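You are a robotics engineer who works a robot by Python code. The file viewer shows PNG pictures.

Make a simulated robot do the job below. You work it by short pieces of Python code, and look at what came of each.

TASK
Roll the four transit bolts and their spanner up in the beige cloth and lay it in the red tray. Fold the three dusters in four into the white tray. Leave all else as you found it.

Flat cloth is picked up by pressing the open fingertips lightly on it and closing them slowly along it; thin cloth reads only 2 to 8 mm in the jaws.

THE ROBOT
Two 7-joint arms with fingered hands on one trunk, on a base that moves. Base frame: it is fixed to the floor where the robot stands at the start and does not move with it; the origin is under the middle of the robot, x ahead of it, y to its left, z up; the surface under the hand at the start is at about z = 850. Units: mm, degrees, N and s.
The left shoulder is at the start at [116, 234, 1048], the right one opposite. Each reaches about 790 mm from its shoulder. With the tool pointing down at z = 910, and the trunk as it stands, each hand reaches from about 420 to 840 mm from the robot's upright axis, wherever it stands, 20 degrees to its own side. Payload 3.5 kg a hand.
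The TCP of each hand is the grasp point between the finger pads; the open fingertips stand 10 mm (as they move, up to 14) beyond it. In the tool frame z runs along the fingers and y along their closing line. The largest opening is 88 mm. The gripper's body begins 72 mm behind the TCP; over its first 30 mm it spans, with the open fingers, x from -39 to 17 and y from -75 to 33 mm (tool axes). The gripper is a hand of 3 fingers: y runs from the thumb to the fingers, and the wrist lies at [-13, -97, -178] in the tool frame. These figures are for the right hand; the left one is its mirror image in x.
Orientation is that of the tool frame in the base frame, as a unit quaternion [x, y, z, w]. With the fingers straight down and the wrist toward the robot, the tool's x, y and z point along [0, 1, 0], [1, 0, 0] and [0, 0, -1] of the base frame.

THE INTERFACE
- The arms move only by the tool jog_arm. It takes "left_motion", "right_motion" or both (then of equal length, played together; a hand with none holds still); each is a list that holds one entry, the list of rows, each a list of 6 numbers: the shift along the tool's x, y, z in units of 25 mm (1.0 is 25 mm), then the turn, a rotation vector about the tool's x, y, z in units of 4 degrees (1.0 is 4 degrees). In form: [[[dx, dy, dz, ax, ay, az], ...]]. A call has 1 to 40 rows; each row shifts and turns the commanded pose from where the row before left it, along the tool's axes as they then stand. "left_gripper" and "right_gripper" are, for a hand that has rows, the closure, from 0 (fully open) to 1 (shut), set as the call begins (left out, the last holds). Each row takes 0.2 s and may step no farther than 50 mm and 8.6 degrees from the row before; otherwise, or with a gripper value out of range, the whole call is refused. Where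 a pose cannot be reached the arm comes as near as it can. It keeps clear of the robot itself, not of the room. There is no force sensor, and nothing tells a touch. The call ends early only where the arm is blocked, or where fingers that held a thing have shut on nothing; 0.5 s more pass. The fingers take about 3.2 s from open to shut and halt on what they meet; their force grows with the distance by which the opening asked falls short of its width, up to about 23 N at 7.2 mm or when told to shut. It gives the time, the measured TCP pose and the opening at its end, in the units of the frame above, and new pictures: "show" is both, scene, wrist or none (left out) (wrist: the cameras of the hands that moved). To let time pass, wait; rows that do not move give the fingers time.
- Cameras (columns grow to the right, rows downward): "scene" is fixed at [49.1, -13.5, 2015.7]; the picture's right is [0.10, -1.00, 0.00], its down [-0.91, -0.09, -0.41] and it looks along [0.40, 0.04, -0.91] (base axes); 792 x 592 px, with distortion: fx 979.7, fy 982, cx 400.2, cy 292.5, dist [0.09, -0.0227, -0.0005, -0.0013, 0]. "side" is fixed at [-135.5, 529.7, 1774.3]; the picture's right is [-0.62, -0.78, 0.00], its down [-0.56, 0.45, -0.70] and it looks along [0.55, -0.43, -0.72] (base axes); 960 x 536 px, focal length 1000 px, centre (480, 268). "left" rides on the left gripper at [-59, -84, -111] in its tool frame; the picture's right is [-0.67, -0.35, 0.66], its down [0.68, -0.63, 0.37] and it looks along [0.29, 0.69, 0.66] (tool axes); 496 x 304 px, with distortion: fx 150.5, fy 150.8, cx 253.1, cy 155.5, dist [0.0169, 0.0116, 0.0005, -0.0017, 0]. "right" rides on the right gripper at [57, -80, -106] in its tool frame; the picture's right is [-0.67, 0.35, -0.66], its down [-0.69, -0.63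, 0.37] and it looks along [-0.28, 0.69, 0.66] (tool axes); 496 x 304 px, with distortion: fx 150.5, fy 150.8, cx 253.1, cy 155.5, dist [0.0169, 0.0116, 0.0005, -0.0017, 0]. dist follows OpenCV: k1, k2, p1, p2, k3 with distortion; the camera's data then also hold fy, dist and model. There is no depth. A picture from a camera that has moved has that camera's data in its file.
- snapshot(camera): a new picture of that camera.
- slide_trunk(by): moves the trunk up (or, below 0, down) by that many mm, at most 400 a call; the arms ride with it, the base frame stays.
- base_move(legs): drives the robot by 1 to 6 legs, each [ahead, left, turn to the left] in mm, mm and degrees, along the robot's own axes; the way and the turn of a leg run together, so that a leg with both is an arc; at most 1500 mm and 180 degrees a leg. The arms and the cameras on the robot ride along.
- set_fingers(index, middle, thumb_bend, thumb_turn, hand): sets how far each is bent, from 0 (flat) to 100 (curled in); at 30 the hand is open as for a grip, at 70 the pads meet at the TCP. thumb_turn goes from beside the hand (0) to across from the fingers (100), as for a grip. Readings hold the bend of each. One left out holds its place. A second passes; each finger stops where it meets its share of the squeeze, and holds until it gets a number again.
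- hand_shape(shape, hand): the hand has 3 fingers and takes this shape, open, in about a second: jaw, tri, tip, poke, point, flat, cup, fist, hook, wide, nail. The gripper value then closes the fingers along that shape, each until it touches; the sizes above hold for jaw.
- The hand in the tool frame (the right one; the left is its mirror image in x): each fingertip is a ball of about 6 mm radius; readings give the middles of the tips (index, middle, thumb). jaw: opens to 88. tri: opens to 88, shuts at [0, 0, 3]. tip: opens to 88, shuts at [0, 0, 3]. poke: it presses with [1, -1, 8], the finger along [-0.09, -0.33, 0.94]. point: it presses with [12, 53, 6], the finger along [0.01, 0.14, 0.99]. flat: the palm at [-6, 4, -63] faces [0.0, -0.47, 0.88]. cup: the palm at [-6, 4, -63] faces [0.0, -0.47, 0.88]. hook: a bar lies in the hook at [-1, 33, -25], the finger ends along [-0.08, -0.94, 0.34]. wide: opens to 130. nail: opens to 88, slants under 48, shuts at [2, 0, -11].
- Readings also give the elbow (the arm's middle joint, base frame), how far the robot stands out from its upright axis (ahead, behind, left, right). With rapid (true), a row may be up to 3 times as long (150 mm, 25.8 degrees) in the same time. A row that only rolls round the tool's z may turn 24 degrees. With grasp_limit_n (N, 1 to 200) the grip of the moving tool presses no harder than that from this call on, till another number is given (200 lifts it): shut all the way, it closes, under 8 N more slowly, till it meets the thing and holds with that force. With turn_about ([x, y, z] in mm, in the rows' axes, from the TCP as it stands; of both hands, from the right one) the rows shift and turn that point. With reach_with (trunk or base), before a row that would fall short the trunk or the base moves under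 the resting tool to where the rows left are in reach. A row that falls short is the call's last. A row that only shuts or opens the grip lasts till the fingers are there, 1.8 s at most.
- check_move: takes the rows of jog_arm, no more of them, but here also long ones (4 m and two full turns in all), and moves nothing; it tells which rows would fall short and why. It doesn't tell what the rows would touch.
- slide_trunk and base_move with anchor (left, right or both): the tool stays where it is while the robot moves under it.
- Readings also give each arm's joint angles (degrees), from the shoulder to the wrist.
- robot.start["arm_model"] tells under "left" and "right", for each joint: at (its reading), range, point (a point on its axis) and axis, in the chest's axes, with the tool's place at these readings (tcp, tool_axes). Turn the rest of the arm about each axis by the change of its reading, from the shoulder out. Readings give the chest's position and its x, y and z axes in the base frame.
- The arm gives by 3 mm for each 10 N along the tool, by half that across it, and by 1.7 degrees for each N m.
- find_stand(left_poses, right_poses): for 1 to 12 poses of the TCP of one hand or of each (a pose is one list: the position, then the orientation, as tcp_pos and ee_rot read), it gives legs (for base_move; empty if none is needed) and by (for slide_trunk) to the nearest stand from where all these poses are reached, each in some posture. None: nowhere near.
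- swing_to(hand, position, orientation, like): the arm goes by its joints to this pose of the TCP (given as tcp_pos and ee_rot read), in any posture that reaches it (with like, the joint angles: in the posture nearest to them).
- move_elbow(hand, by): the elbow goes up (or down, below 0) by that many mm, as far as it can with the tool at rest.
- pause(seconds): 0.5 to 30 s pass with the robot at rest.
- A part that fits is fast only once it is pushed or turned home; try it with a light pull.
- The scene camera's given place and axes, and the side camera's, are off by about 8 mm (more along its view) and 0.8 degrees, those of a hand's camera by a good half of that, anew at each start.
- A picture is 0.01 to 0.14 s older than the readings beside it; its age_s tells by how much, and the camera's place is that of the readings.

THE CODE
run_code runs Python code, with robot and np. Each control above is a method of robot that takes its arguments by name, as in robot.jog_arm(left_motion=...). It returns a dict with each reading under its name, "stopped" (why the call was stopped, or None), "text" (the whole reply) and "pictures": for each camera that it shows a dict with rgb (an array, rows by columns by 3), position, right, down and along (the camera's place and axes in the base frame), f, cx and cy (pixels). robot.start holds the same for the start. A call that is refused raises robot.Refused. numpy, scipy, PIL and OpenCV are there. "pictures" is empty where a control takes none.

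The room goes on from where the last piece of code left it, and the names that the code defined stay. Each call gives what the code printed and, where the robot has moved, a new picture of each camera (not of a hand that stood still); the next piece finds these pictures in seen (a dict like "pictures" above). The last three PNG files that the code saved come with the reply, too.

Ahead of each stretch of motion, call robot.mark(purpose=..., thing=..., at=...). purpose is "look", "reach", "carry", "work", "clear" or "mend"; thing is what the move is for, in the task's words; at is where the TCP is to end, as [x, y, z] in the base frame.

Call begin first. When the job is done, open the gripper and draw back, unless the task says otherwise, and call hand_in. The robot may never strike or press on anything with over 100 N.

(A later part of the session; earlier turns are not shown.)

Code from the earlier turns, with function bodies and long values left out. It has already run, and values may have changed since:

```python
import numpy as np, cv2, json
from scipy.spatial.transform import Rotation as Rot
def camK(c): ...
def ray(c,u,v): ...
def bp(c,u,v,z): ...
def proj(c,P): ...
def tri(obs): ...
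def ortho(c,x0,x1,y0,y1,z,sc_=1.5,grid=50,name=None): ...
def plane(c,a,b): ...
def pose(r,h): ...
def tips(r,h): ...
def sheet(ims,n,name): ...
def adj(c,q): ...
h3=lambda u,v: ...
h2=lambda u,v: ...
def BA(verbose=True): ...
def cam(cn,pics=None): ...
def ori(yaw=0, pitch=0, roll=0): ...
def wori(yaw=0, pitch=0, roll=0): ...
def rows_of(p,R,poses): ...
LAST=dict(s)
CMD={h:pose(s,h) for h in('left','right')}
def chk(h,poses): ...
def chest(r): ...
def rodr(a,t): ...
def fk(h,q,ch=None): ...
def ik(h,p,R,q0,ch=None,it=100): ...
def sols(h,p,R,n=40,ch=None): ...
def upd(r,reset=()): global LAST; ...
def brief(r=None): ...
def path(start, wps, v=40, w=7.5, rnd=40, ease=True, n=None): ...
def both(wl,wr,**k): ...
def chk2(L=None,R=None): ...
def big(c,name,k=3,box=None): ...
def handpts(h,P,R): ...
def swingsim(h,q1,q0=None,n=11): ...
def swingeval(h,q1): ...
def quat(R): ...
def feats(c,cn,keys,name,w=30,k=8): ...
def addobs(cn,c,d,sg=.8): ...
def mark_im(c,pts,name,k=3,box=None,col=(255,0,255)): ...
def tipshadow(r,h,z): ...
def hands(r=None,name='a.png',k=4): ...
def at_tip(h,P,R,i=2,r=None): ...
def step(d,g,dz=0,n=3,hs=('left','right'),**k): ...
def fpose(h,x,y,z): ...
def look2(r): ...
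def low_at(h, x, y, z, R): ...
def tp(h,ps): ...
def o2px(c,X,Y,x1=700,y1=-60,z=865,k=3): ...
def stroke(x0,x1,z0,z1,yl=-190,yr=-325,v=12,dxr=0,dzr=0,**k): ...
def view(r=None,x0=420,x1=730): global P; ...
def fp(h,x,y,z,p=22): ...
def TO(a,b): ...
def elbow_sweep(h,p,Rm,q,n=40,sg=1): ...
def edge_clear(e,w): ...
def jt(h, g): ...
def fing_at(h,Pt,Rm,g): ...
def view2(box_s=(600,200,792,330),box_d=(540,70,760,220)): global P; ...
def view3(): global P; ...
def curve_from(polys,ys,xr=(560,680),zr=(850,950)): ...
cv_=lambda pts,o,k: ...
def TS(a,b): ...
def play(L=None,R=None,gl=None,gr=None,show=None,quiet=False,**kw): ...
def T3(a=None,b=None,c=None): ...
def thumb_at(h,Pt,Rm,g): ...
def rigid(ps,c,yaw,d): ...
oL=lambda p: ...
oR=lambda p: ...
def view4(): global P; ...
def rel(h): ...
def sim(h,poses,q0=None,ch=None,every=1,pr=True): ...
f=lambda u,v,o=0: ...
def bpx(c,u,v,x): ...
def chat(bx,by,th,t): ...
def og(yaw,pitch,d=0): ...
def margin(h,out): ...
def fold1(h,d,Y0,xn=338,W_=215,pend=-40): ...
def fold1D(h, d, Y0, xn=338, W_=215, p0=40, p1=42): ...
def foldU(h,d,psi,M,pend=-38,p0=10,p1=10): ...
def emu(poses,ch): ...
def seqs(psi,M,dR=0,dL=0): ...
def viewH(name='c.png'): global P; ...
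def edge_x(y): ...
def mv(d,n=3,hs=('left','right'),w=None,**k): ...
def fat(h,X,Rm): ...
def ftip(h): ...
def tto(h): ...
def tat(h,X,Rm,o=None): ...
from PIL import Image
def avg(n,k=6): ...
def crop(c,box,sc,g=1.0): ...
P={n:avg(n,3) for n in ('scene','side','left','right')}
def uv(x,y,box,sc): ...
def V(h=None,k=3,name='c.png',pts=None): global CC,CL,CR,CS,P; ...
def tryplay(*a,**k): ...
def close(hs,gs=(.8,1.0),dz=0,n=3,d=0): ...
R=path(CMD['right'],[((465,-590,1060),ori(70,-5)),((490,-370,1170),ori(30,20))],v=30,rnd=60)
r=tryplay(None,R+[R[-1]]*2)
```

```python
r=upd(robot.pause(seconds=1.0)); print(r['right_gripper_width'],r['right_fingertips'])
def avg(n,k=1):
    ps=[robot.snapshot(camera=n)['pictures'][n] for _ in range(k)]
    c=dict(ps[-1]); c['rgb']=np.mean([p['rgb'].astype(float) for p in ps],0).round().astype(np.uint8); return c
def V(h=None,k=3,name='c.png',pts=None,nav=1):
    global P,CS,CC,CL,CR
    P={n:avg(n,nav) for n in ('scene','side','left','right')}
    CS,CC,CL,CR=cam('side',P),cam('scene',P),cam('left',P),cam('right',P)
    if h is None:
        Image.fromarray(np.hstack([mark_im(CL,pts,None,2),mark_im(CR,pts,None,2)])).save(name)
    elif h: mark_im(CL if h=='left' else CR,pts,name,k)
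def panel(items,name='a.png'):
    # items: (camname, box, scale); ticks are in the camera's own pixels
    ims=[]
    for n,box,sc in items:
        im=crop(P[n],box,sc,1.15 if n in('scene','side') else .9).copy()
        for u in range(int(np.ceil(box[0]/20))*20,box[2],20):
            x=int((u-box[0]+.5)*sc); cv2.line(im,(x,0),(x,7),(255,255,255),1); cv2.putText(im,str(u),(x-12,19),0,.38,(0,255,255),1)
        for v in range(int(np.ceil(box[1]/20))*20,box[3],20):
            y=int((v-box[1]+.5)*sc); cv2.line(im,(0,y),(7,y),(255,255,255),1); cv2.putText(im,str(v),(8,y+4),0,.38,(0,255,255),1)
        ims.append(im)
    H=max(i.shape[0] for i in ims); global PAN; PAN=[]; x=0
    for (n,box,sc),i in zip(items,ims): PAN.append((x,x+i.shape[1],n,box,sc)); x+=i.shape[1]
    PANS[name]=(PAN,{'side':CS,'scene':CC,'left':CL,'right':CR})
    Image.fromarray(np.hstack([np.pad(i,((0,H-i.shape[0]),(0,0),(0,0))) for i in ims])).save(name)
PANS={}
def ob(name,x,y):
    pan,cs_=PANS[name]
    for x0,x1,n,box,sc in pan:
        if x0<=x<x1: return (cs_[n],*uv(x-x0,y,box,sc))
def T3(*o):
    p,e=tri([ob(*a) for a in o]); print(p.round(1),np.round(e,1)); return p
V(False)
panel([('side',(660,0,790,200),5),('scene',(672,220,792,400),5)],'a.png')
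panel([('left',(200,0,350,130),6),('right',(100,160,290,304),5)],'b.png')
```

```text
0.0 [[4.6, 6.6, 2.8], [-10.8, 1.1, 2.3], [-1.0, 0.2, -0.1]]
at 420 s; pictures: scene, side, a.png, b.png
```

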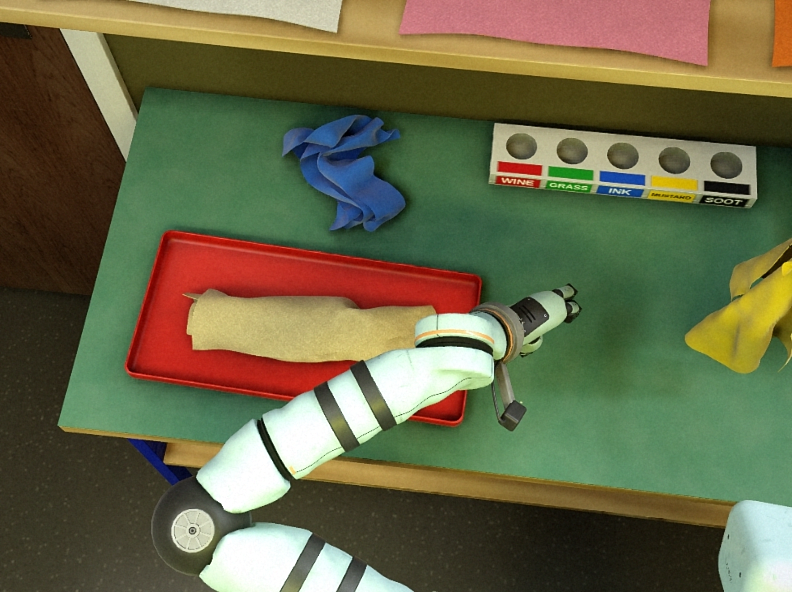

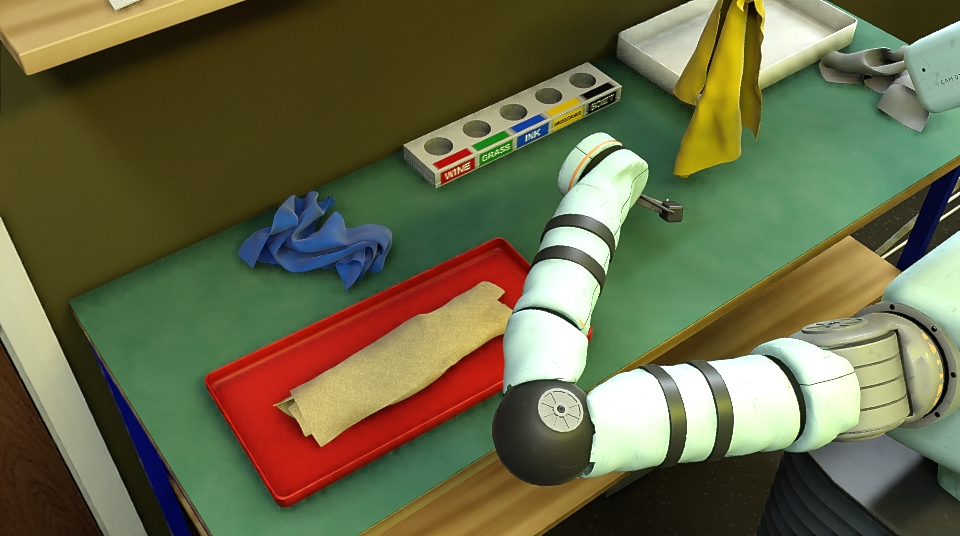

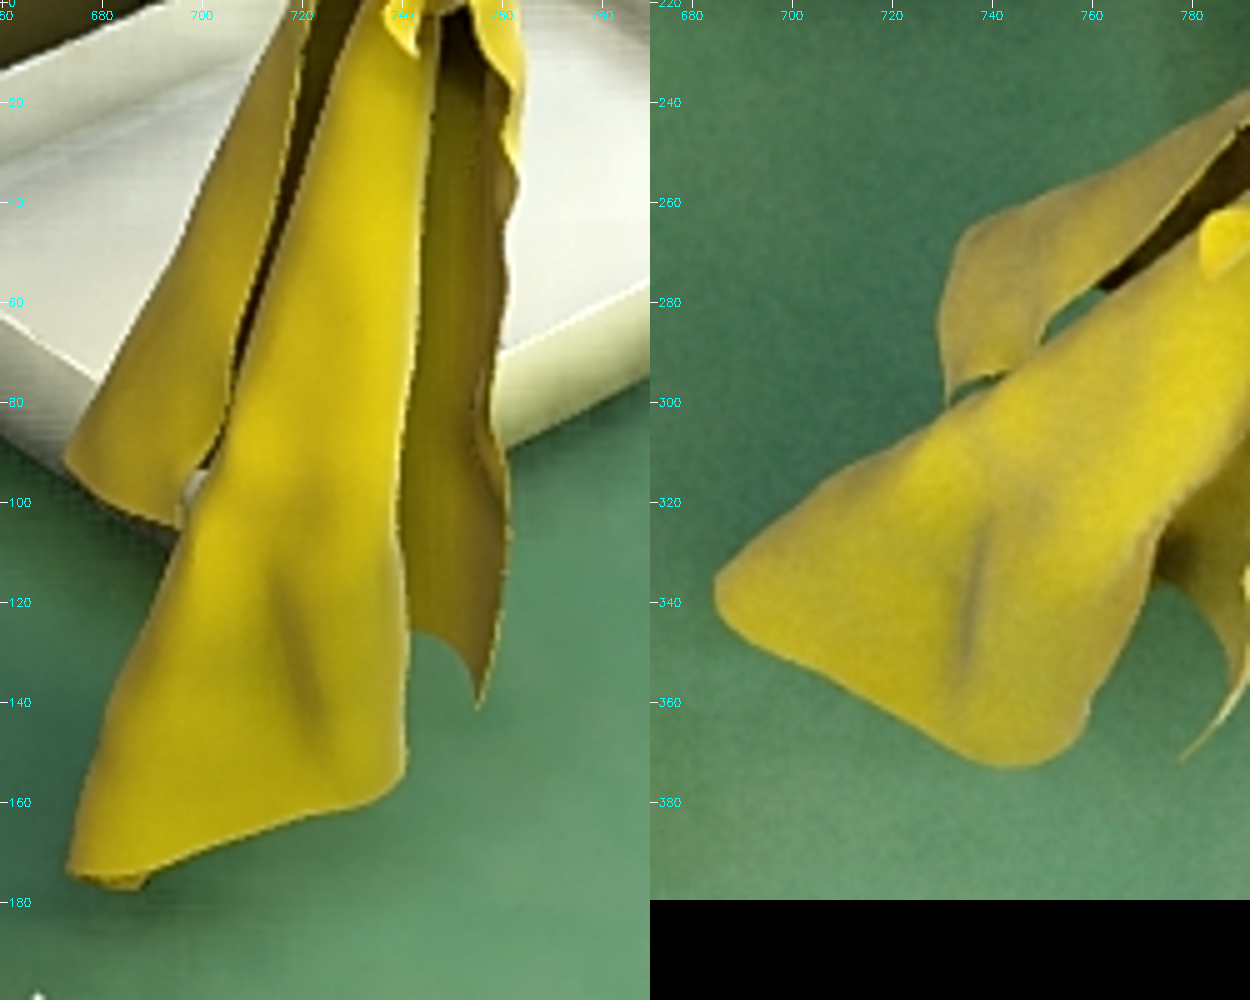

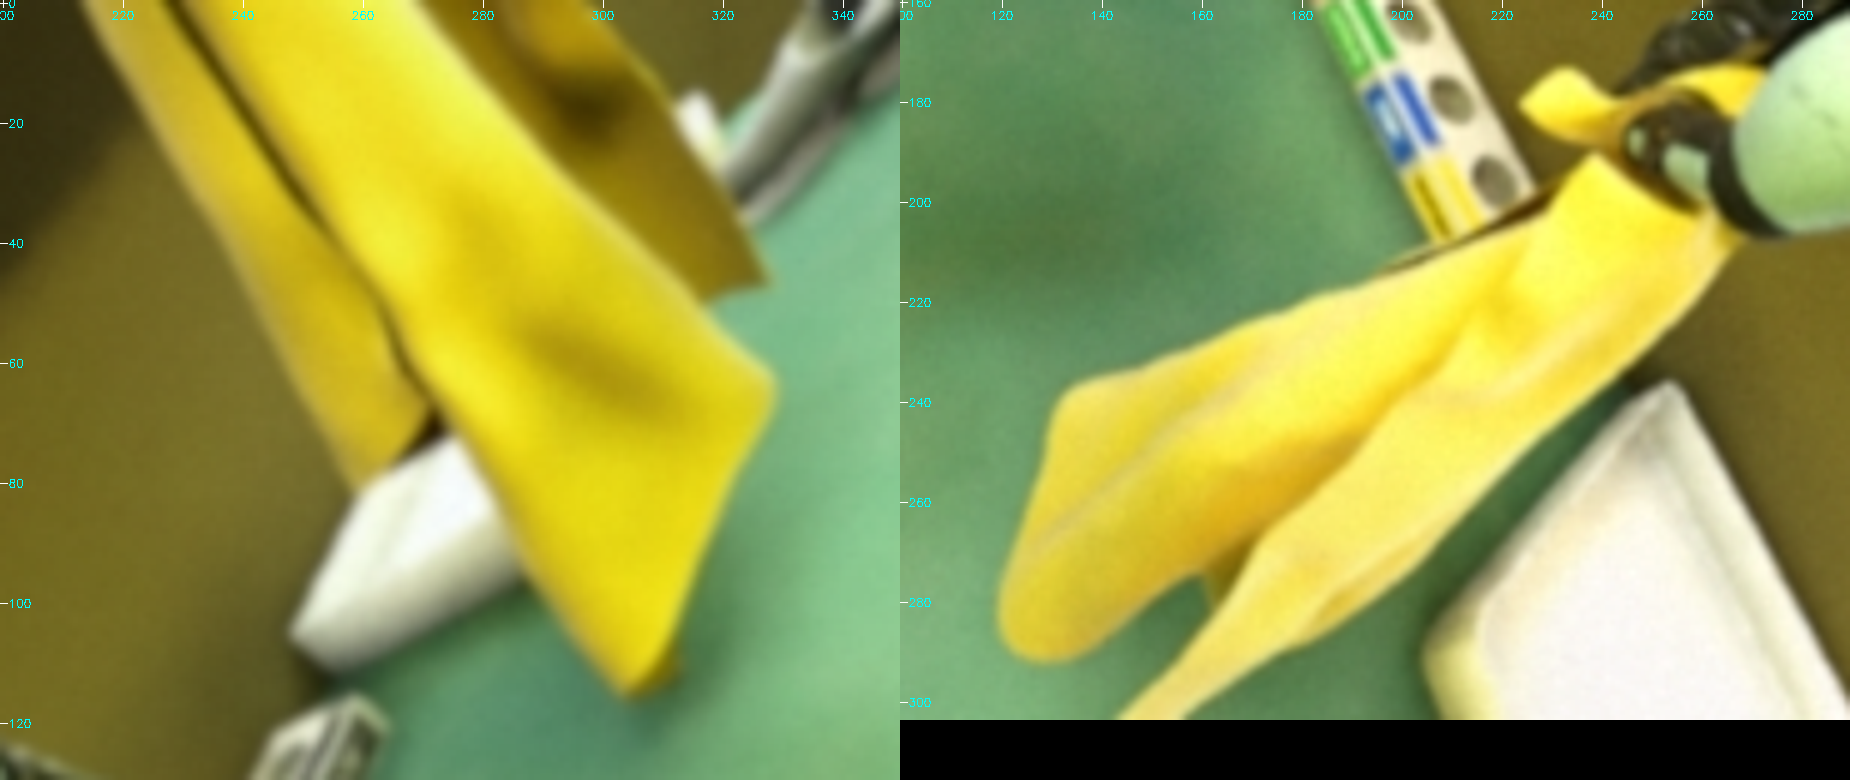

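```python
pC=T3(('a.png',478,710),('a.png',1180,762),('b.png',772,290))
T3(('a.png',478,710),('a.png',1180,762)); T3(('a.png',478,710),('b.png',772,290))
pA_=T3(('a.png',185,527),('a.png',948,408))
T3(('a.png',65,458),('a.png',958,240),('b.png',358,492))
print('lobe'); T3(('a.png',70,873),('a.png',716,590),('b.png',630,695)); T3(('a.png',400,778),('a.png',1045,757),('b.png',775,395))
def near_ray(o,q):
    c,u,v=ob(*o); a=bp(c,u,v,q[2]); return a
# C's lower edge and the edge up to B, by the left and side rays
for z in (880,900,920,940): print(z,near_ray(('a.png',415,633),[0,0,z]).round(),near_ray(('a.png',1165,585),[0,0,z]).round(),near_ray(('b.png',705,303),[0,0,z]).round())
for z in (940,960,980,1000): print(z,near_ray(('a.png',507,500),[0,0,z]).round(),near_ray(('b.png',690,140),[0,0,z]).round(),near_ray(('b.png',1150,545),[0,0,z]).round())
```

```text
[ 460.5 -418.2  939.2] [1.  0.7 1. ]
[ 461.3 -419.6  936.7] [0.3 0.3]
[ 459.3 -415.   941. ] [0.7 0.7]
[ 518.9 -353.   994.2] [0.4 0.4]
[ 565.6 -359.9  986.1] [0.9 0.2 0.8]
lobe
[ 513.3 -327.8  892.9] [1.8 1.4 0.7]
[ 463.8 -393.9  924.4] [0.3 0.4 0.4]
880 [ 537. -497.  880.] [ 528. -441.  880.] [ 552. -604.  880.]
900 [ 522. -474.  900.] [ 520. -433.  900.] [ 530. -549.  900.]
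920 [ 507. -451.  920.] [ 512. -426.  920.] [ 508. -495.  920.]
940 [ 492. -428.  940.] [ 503. -418.  940.] [ 486. -441.  940.]
940 [ 517. -495.  940.] [ 526. -600.  940.] [ 491. -387.  940.]
960 [ 501. -471.  960.] [ 497. -519.  960.] [ 482. -386.  960.]
980 [ 485. -446.  980.] [ 468. -438.  980.] [ 473. -385.  980.]
1000 [ 470. -421. 1000.] [ 439. -357. 1000.] [ 464. -385. 1000.]
at 420 s; pictures: none, as the robot has not moved
```

```python
def side_ori(a,tilt=0,spin=0,sg=1):
    # tool z along heading a, tilted down; sg=+1: fingers on the left of it (natural for the left hand), -1: on the right
    a=np.radians(a); t=np.radians(tilt)
    z=np.array([np.cos(a)*np.cos(t),np.sin(a)*np.cos(t),-np.sin(t)]); y=sg*np.array([-np.sin(a),np.cos(a),0])
    return np.stack([np.cross(y,z),y,z],1)@Rot.from_euler('z',spin,degrees=True).as_matrix()
Rl=side_ori(-45,15)
pre=np.array([455,-318,952.])-Rl[:,2]*70
L=path(CMD['left'],[(pre,Rl)],v=25)
R=path(CMD['right'],[((510,-300,1175),ori(-10,20))],n=len(L))
print(len(L),chk2(L,R)[:700]); o=sim('left',L,every=3); o=sim('right',R,every=5)
```

```text
16 left hand would fall short: row 6, 7, 8, 9, 10, 11, 12, 13, 14, 15, 16 (row 6: joint 4 at its end (1 is at the shoulder); short by 6.0 mm and 4.0 degrees; the last pose is in reach with the trunk moved by 100.0 mm; with reach_with the robot looks for a place from which the rows are in reach)
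  l [ 468 -154  980] e 0.000 [ 63  94 -30 131 103 -51  36] el [ 200  182 1084] wr [ 374  -43 1121]
  l [ 455 -179  978] e 0.000 [ 55  95 -27 140  76 -42  73] el [ 186  187 1079] wr [ 340  -56 1091]
  l [ 442 -204  976] e 0.137 [ 37  51   0 144  73 -88  92] el [224 116 867] wr [ 324  -74 1059]
  l [ 429 -228  974] e 0.384 [  33   11    0  144   58 -114   97] el [206 -57 759] wr [ 323 -120 1013]
  l [ 416 -253  972] e 0.519 [ 15 -23 -19 144  15 -97  79] el [  92 -227  761] wr [ 281 -211  977]
  l [ 407 -270  970] e 0.423 [  4 -23 -38 144 -12 -83  95] el [  43 -231  765] wr [ 240 -258  972]
  r [ 491 -367 1170] e 0.001 [129  65 -63 112 106 -86  82] el [ 314 -719 1211] wr [ 363 -451 1304]
  r [ 498 -344 1172] e 0.000 [138  57 -72 108 106 -96 102] el [ 318 -673 1242] wr [ 354 -395 1306]
  r [ 504 -320 1174] e 0.000 [ 146   47  -80  100  110 -106  118] el [ 313 -618 1271] wr [ 353 -336 1308]
  r [ 510 -300 1175] e 0.000 [ 151   38  -87   91  117 -113  128] el [ 303 -567 1287] wr [ 358 -286 1309]
at 420 s; pictures: scene, side
```

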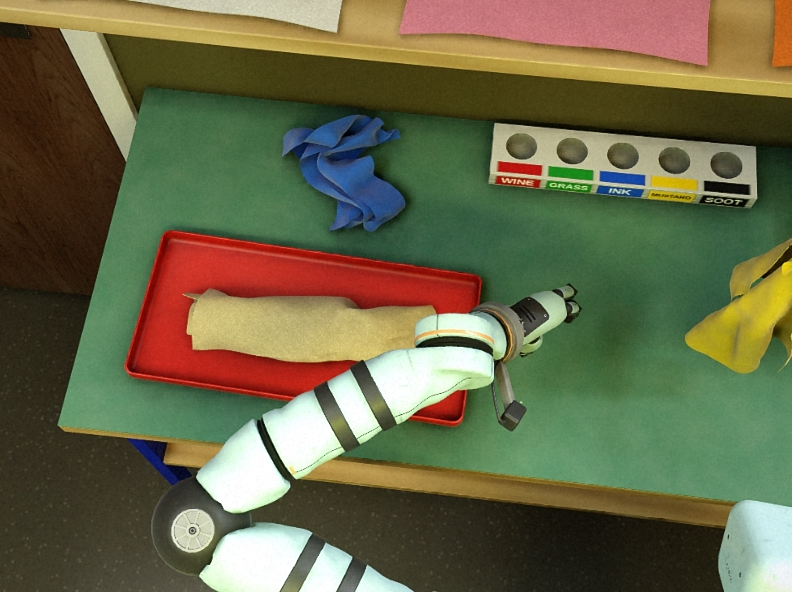

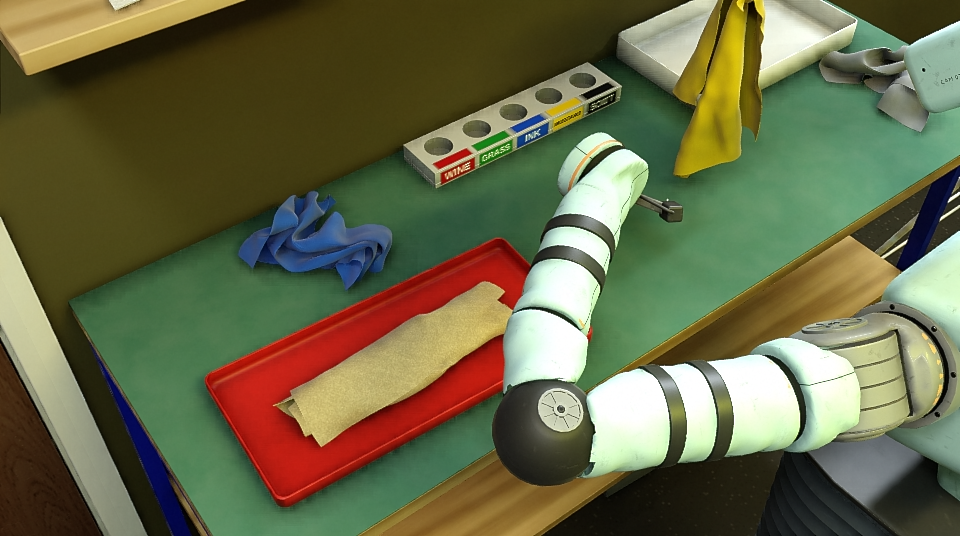

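```python
cp,cR=chest(LAST)
for dx,dy in ((-150,0),(-150,50)):
    ch=(cp+[dx,dy,0],cR); print('shift',dx,dy)
    ql=sim('left',[CMD['left']],ch=ch,pr=False)[-1][0]; qr=sim('right',[CMD['right']],ch=ch,pr=False)[-1][0]
    G=(np.array([465,-328,950.]),Rl)
    L2=L+path(L[-1],[G]); 
    L3=path(G,[((480,-180,1140),ori(-20,35))]); R3=path(R[-1],[((480,-400,1140),ori(20,35))],n=len(L3))
    o=sim('left',L2+L3,q0=ql,ch=ch,every=5); o=sim('right',R+R3,q0=qr,ch=ch,every=10)
```

```text
shift -150 0
  l [ 468 -154  980] e 0.000 [ 77  68 -38  96 107 -65  19] el [ 156  120 1029] wr [ 374  -43 1121]
  l [ 446 -195  976] e 0.000 [ 65  70 -35 114  71 -49  72] el [131 137 999] wr [ 315  -72 1070]
  l [ 425 -236  973] e 0.000 [ 53  51 -26 127  39 -73 126] el [136  91 899] wr [ 255 -138 1025]
  l [ 407 -270  970] e 0.001 [ 49  26 -28 131  21 -99 153] el [133 -12 817] wr [ 215 -215 1004]
  l [ 466 -321  959] e 0.000 [ 59  24 -34 114  16 -90 153] el [171 -40 846] wr [ 275 -263  994]
  l [ 472 -258 1040] e 0.000 [ 72  48 -32 117  45 -85 120] el [197  51 958] wr [ 293 -182 1096]
  l [ 479 -195 1121] e 0.000 [ 88  64 -34 108  71 -75  73] el [ 181   94 1060] wr [ 310 -118 1205]
  l [ 480 -180 1140] e 0.001 [ 91  66 -34 104  77 -76  61] el [ 178   96 1077] wr [ 314 -106 1230]
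  r [ 491 -367 1170] e 0.001 [122  50 -62  77 100 -77  54] el [ 213 -661 1177] wr [ 363 -451 1304]
  r [ 504 -320 1174] e 0.000 [133  35 -75  65  94 -93  88] el [ 211 -568 1213] wr [ 353 -336 1308]
  r [ 498 -339 1161] e 0.000 [131  42 -77  79  86 -90  96] el [ 210 -608 1209] wr [ 334 -358 1279]
  r [ 480 -400 1140] e 0.000 [118  63 -71 102  72 -65  81] el [ 186 -724 1167] wr [ 314 -474 1230]
shift -150 50
  l [ 468 -154  980] e 0.000 [ 81  62 -41  97  99 -66  28] el [ 180  145 1026] wr [ 374  -43 1121]
  l [ 446 -195  976] e 0.000 [ 69  61 -36 114  65 -57  80] el [163 155 981] wr [ 315  -72 1070]
  l [ 425 -236  973] e 0.000 [ 58  41 -31 125  36 -81 128] el [163  94 883] wr [ 255 -138 1025]
  l [ 407 -270  970] e 0.001 [  52   18  -32  126   16 -102  154] el [144 -12 813] wr [ 215 -215 1004]
  l [ 466 -321  959] e 0.000 [ 62  16 -37 108  12 -92 154] el [180 -35 848] wr [ 275 -263  994]
  l [ 472 -258 1040] e 0.000 [ 76  39 -35 113  41 -91 122] el [218  53 949] wr [ 293 -182 1096]
  l [ 479 -195 1121] e 0.000 [ 91  55 -35 107  67 -83  79] el [ 210  105 1054] wr [ 310 -118 1205]
  l [ 480 -180 1140] e 0.001 [ 94  57 -35 104  73 -83  67] el [ 207  109 1072] wr [ 314 -106 1230]
  r [ 491 -367 1170] e 0.001 [119  57 -60  81 103 -76  49] el [ 201 -647 1171] wr [ 363 -451 1304]
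  r [ 504 -320 1174] e 0.000 [131  44 -74  73  94 -93  87] el [ 208 -565 1210] wr [ 353 -336 1308]
  r [ 498 -339 1161] e 0.000 [129  51 -75  86  86 -89  94] el [ 203 -602 1203] wr [ 334 -358 1279]
  r [ 480 -400 1140] e 0.000 [115  71 -68 105  74 -61  74] el [ 164 -708 1157] wr [ 314 -474 1230]
at 420 s; pictures: none, as the robot has not moved
```

```python
robot.mark(purpose='reach',thing='second corner of the yellow duster',at=[465,-328,950])
r=robot.base_move(legs=[[-150,0,0]],anchor='both'); upd(r,reset=('left','right')); brief()
L=path(CMD['left'],[(pre,Rl)],v=25)
R=path(CMD['right'],[((510,-300,1175),ori(-10,20))],n=len(L)-3)
t=chk2(L,R); print(t[:400])
if 'every row' in t:
    r=tryplay(L,R,gl=.62)
    V(False); print(r['right_fingertips'])
    panel([('side',(600,0,790,220),5),('scene',(612,220,792,440),5)],'a.png')
    panel([('left',(150,20,420,304),4),('right',(100,140,290,304),4)],'b.png')
```

```text
t 424.5 stopped None base [-162.7, -338.8, 0.2] chest [-105.5, -335.8, 1043.5]
  left [ 472.1 -149.   977.8] err [0. 0. 0.] 0.0 w 44.5 q [78, 68, -39, 95, 109, -68, 16] el [159.0, 119.0, 1034.0]
  right [ 490.3 -368.6 1170. ] err [0. 0. 0.] 0.0 w 0.0 q [122, 52, -62, 79, 102, -76, 52] el [211.0, -668.0, 1179.0]
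every row is in reach
t 428.3 stopped None base [-162.6, -338.8, 0.2] chest [-105.8, -336.1, 1043.5]
  left [ 407.1 -270.3  969.9] err [-0.1 -0.1 -0.2] 0.3 w 34.1 q [48, 23, -25, 132, 21, -100, 149] el [127.0, -28.0, 806.0]
  right [ 510.2 -299.9 1174.6] err [ 0.2  0.1 -0.4] 0.2 w 0.0 q [138, 25, -79, 54, 96, -102, 98] el [203.0, -514.0, 1220.0]
[[4.9, 6.5, 3.4], [-12.0, 0.0, 2.4], [0.1, 1.2, 0.1]]
at 429 s; pictures: scene, right, left, side, a.png, b.png
```

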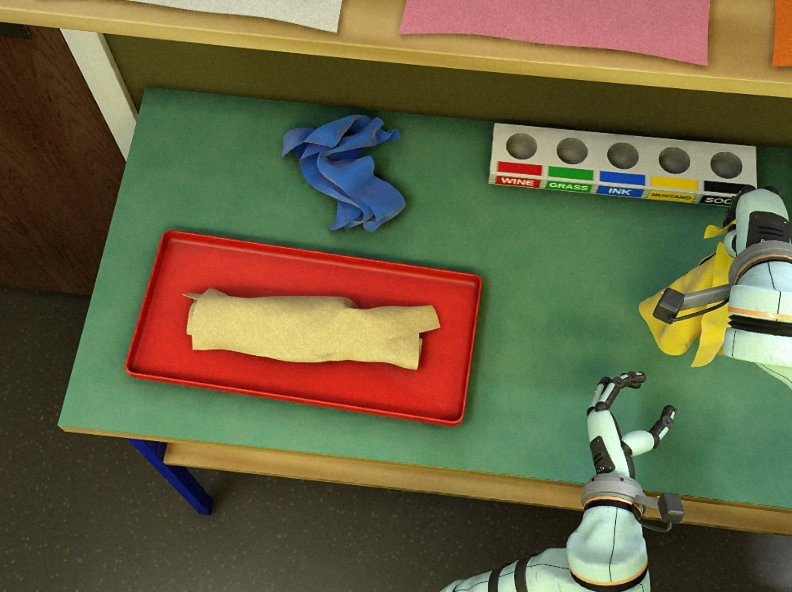

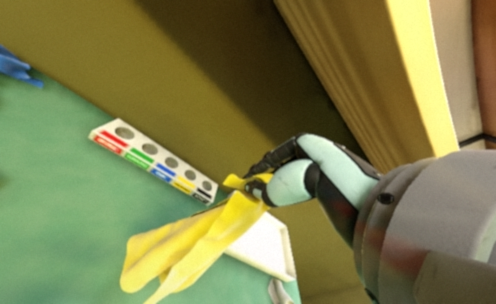

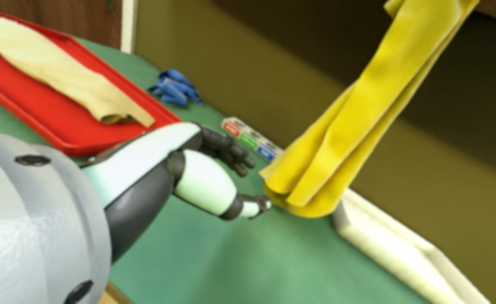

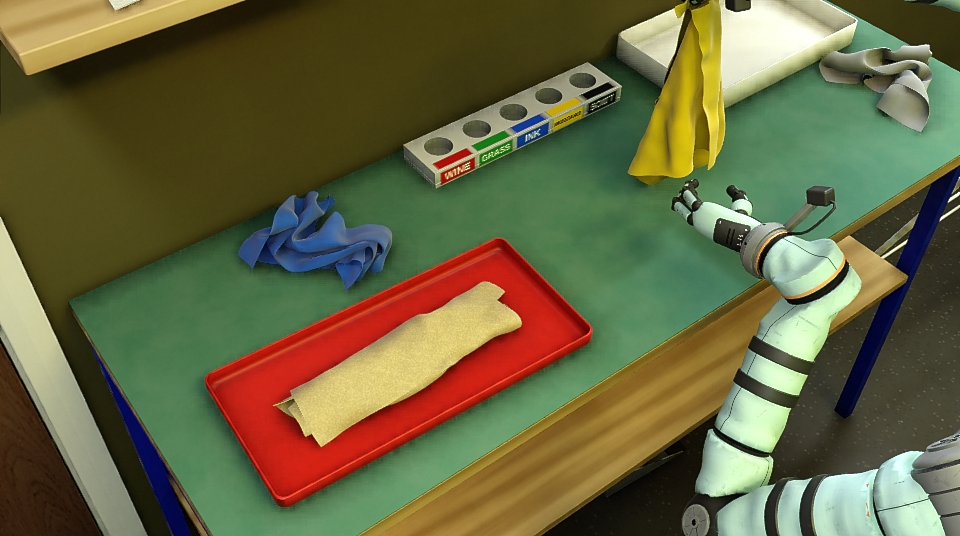

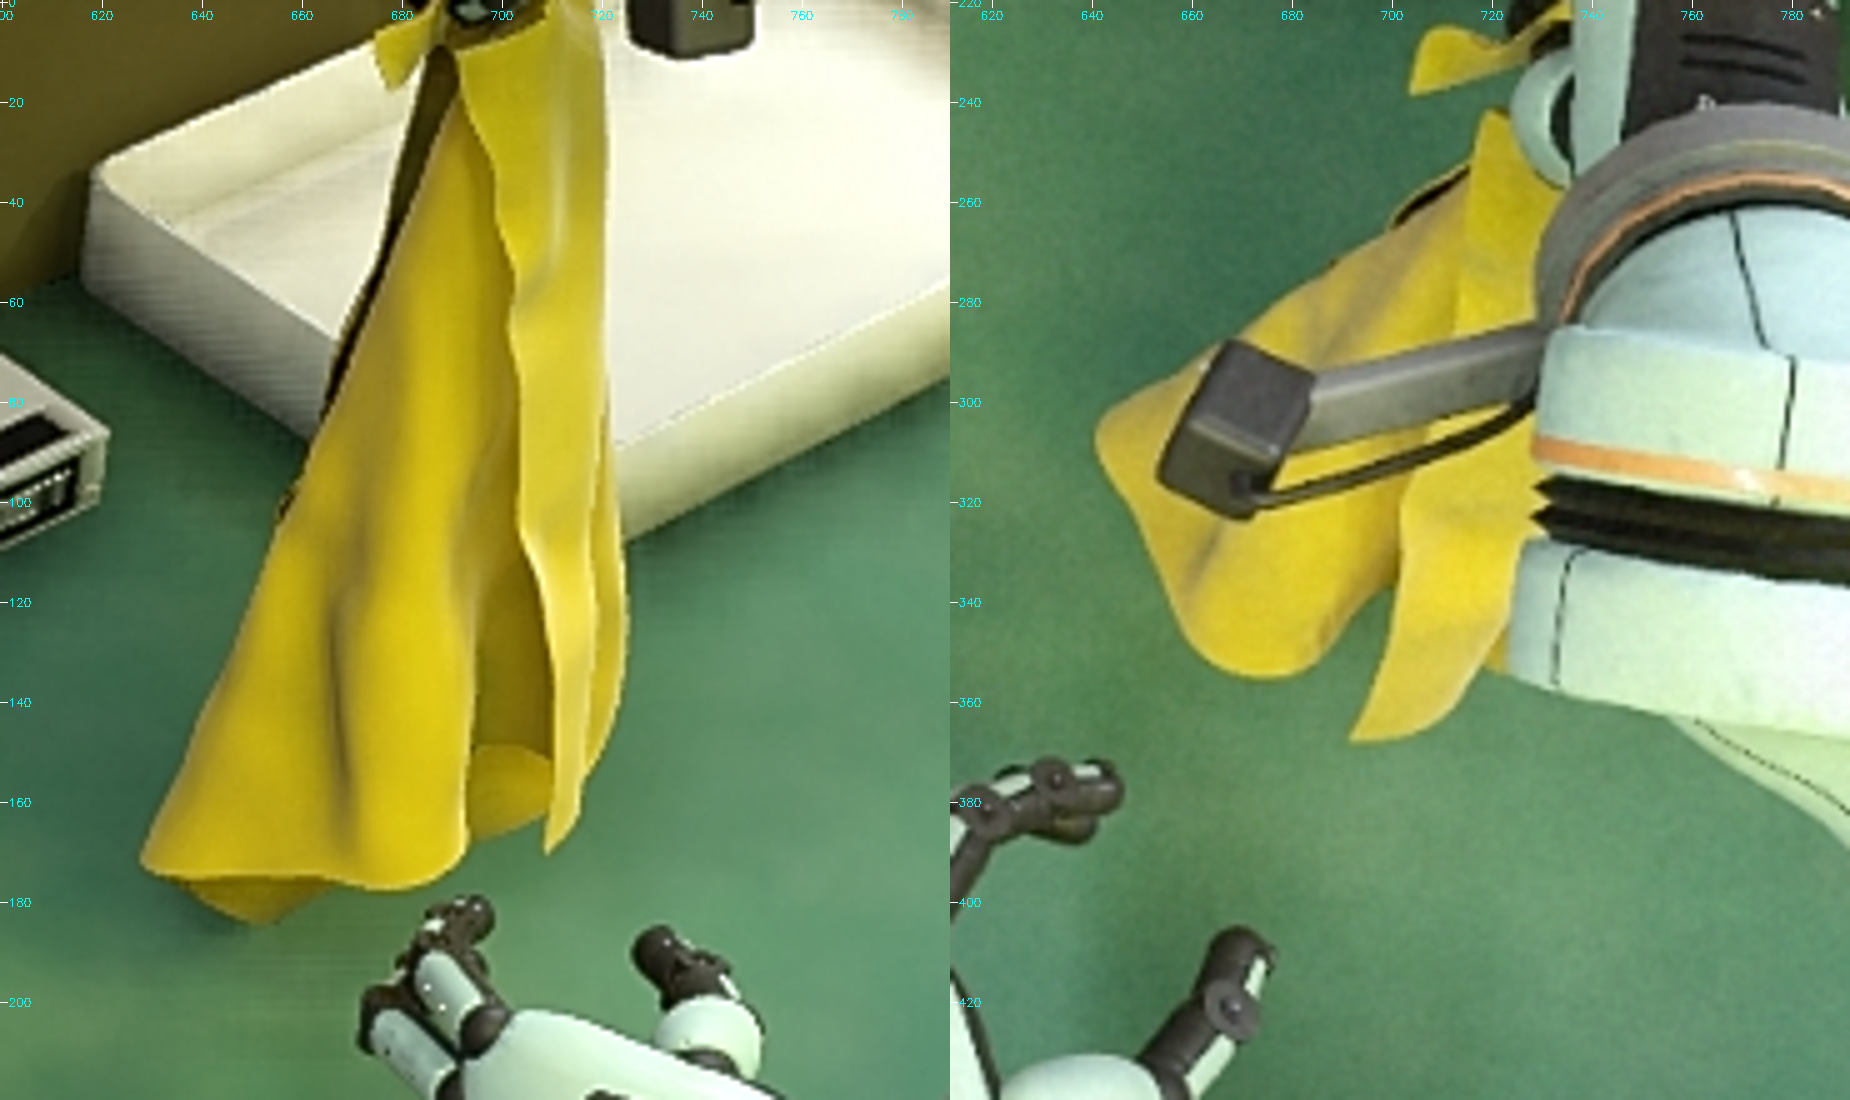

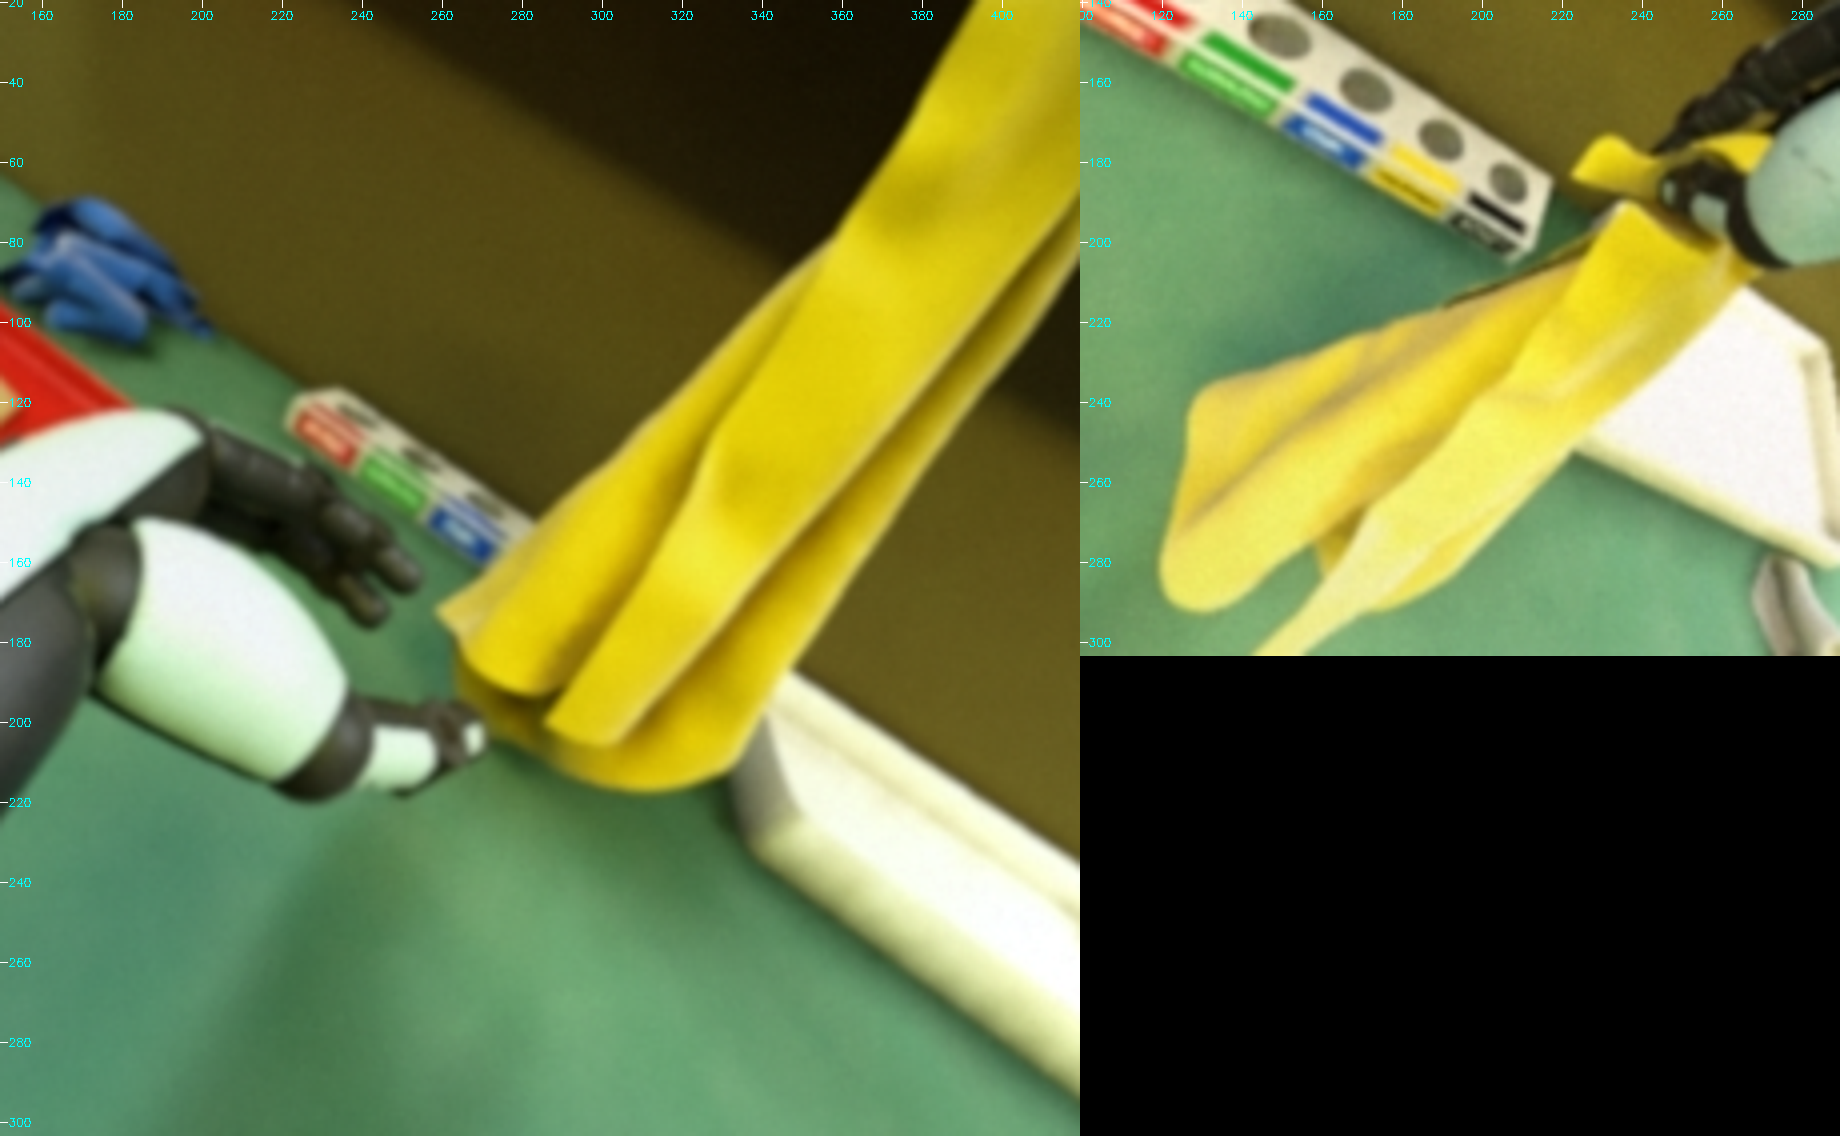

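```python
pC=T3(('a.png',548,853),('a.png',1351,741),('b.png',547,722))
T3(('a.png',548,853),('b.png',547,722))
e1=T3(('a.png',580,812),('a.png',1440,725),('b.png',615,742))
e2=T3(('a.png',523,535),('a.png',1400,535),('b.png',705,462))
lb=T3(('a.png',466,850),('a.png',1305,668),('b.png',545,692))
print(tips(LAST,'left').round(1))
P0=P; V(False); panel([('side',(660,100,760,220),6),('left',(220,120,360,240),6)],'c.png')
```

```text
[ 454.3 -319.2  944.8] [1.  1.4 1.2]
[ 452.7 -317.3  946.1] [0.5 0.5]
[ 459.6 -338.9  947.8] [3.6 1.2 3.1]
[ 469.9 -306.2 1037.6] [3.2 2.4 1.3]
[ 474.4 -313.7  938.4] [3.6 1.1 4.6]
[[ 426.4 -256.5  973.8]
 [ 423.1 -254.1  961.1]
 [ 391.4 -288.   969.8]]
at 429 s; pictures: c.png
```

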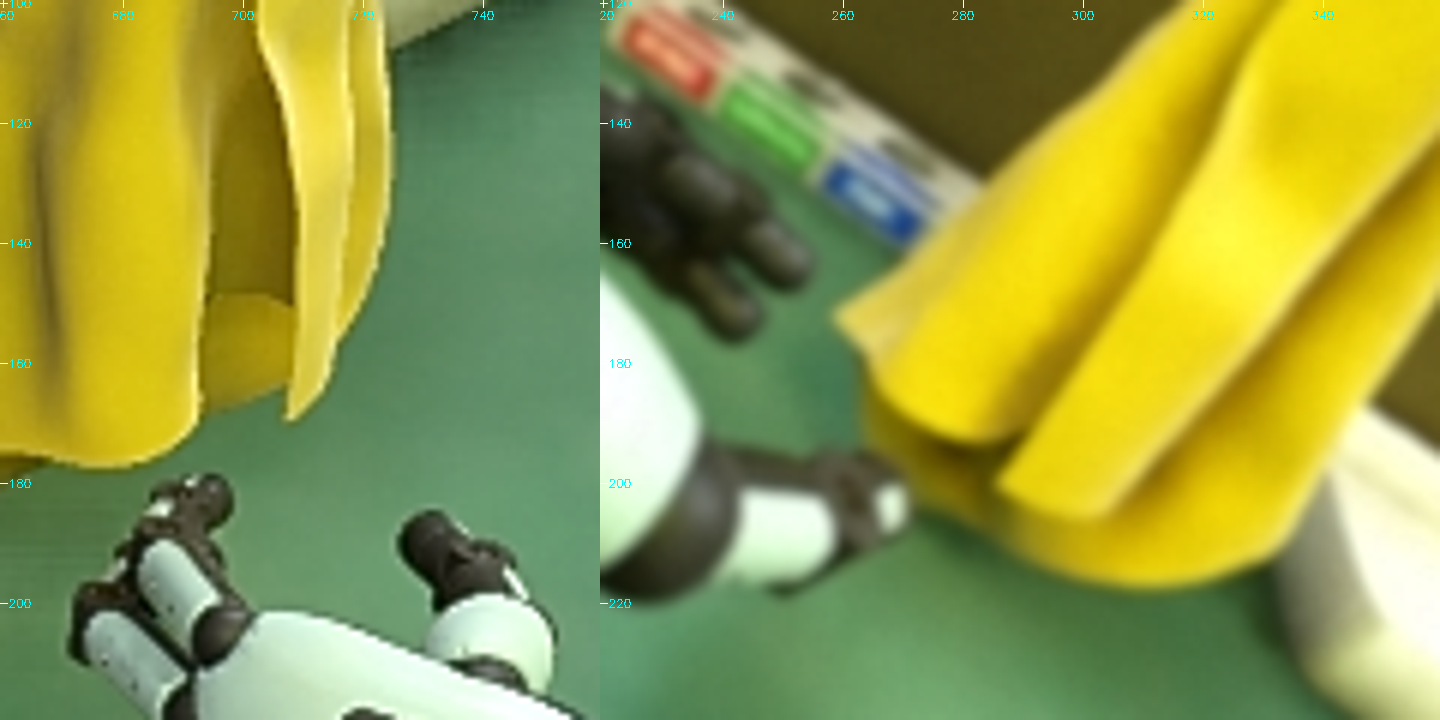

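```python
G=fing_at('left',(467,-333,966),Rl,.66)
L=path(CMD['left'],[(G[0]+[-6,40,2],Rl),G],v=14,rnd=15)
print(G[0],len(L),chk2(L)[:300])
r=tryplay(L,None,gl=.66,quiet=True); print(tips(r,'left').round(1))
V(False); panel([('side',(640,90,780,220),6),('left',(200,100,360,250),6)],'a.png'); panel([('scene',(620,280,760,420),6),('right',(100,200,220,304),6)],'b.png')
```

```text
[ 450.1 -345.7  968.9] 8 every row is in reach
[[ 467.6 -335.9  973.5]
 [ 465.1 -331.8  959.4]
 [ 435.3 -363.   968.3]]
at 431 s; pictures: scene, left, side, a.png, b.png
```

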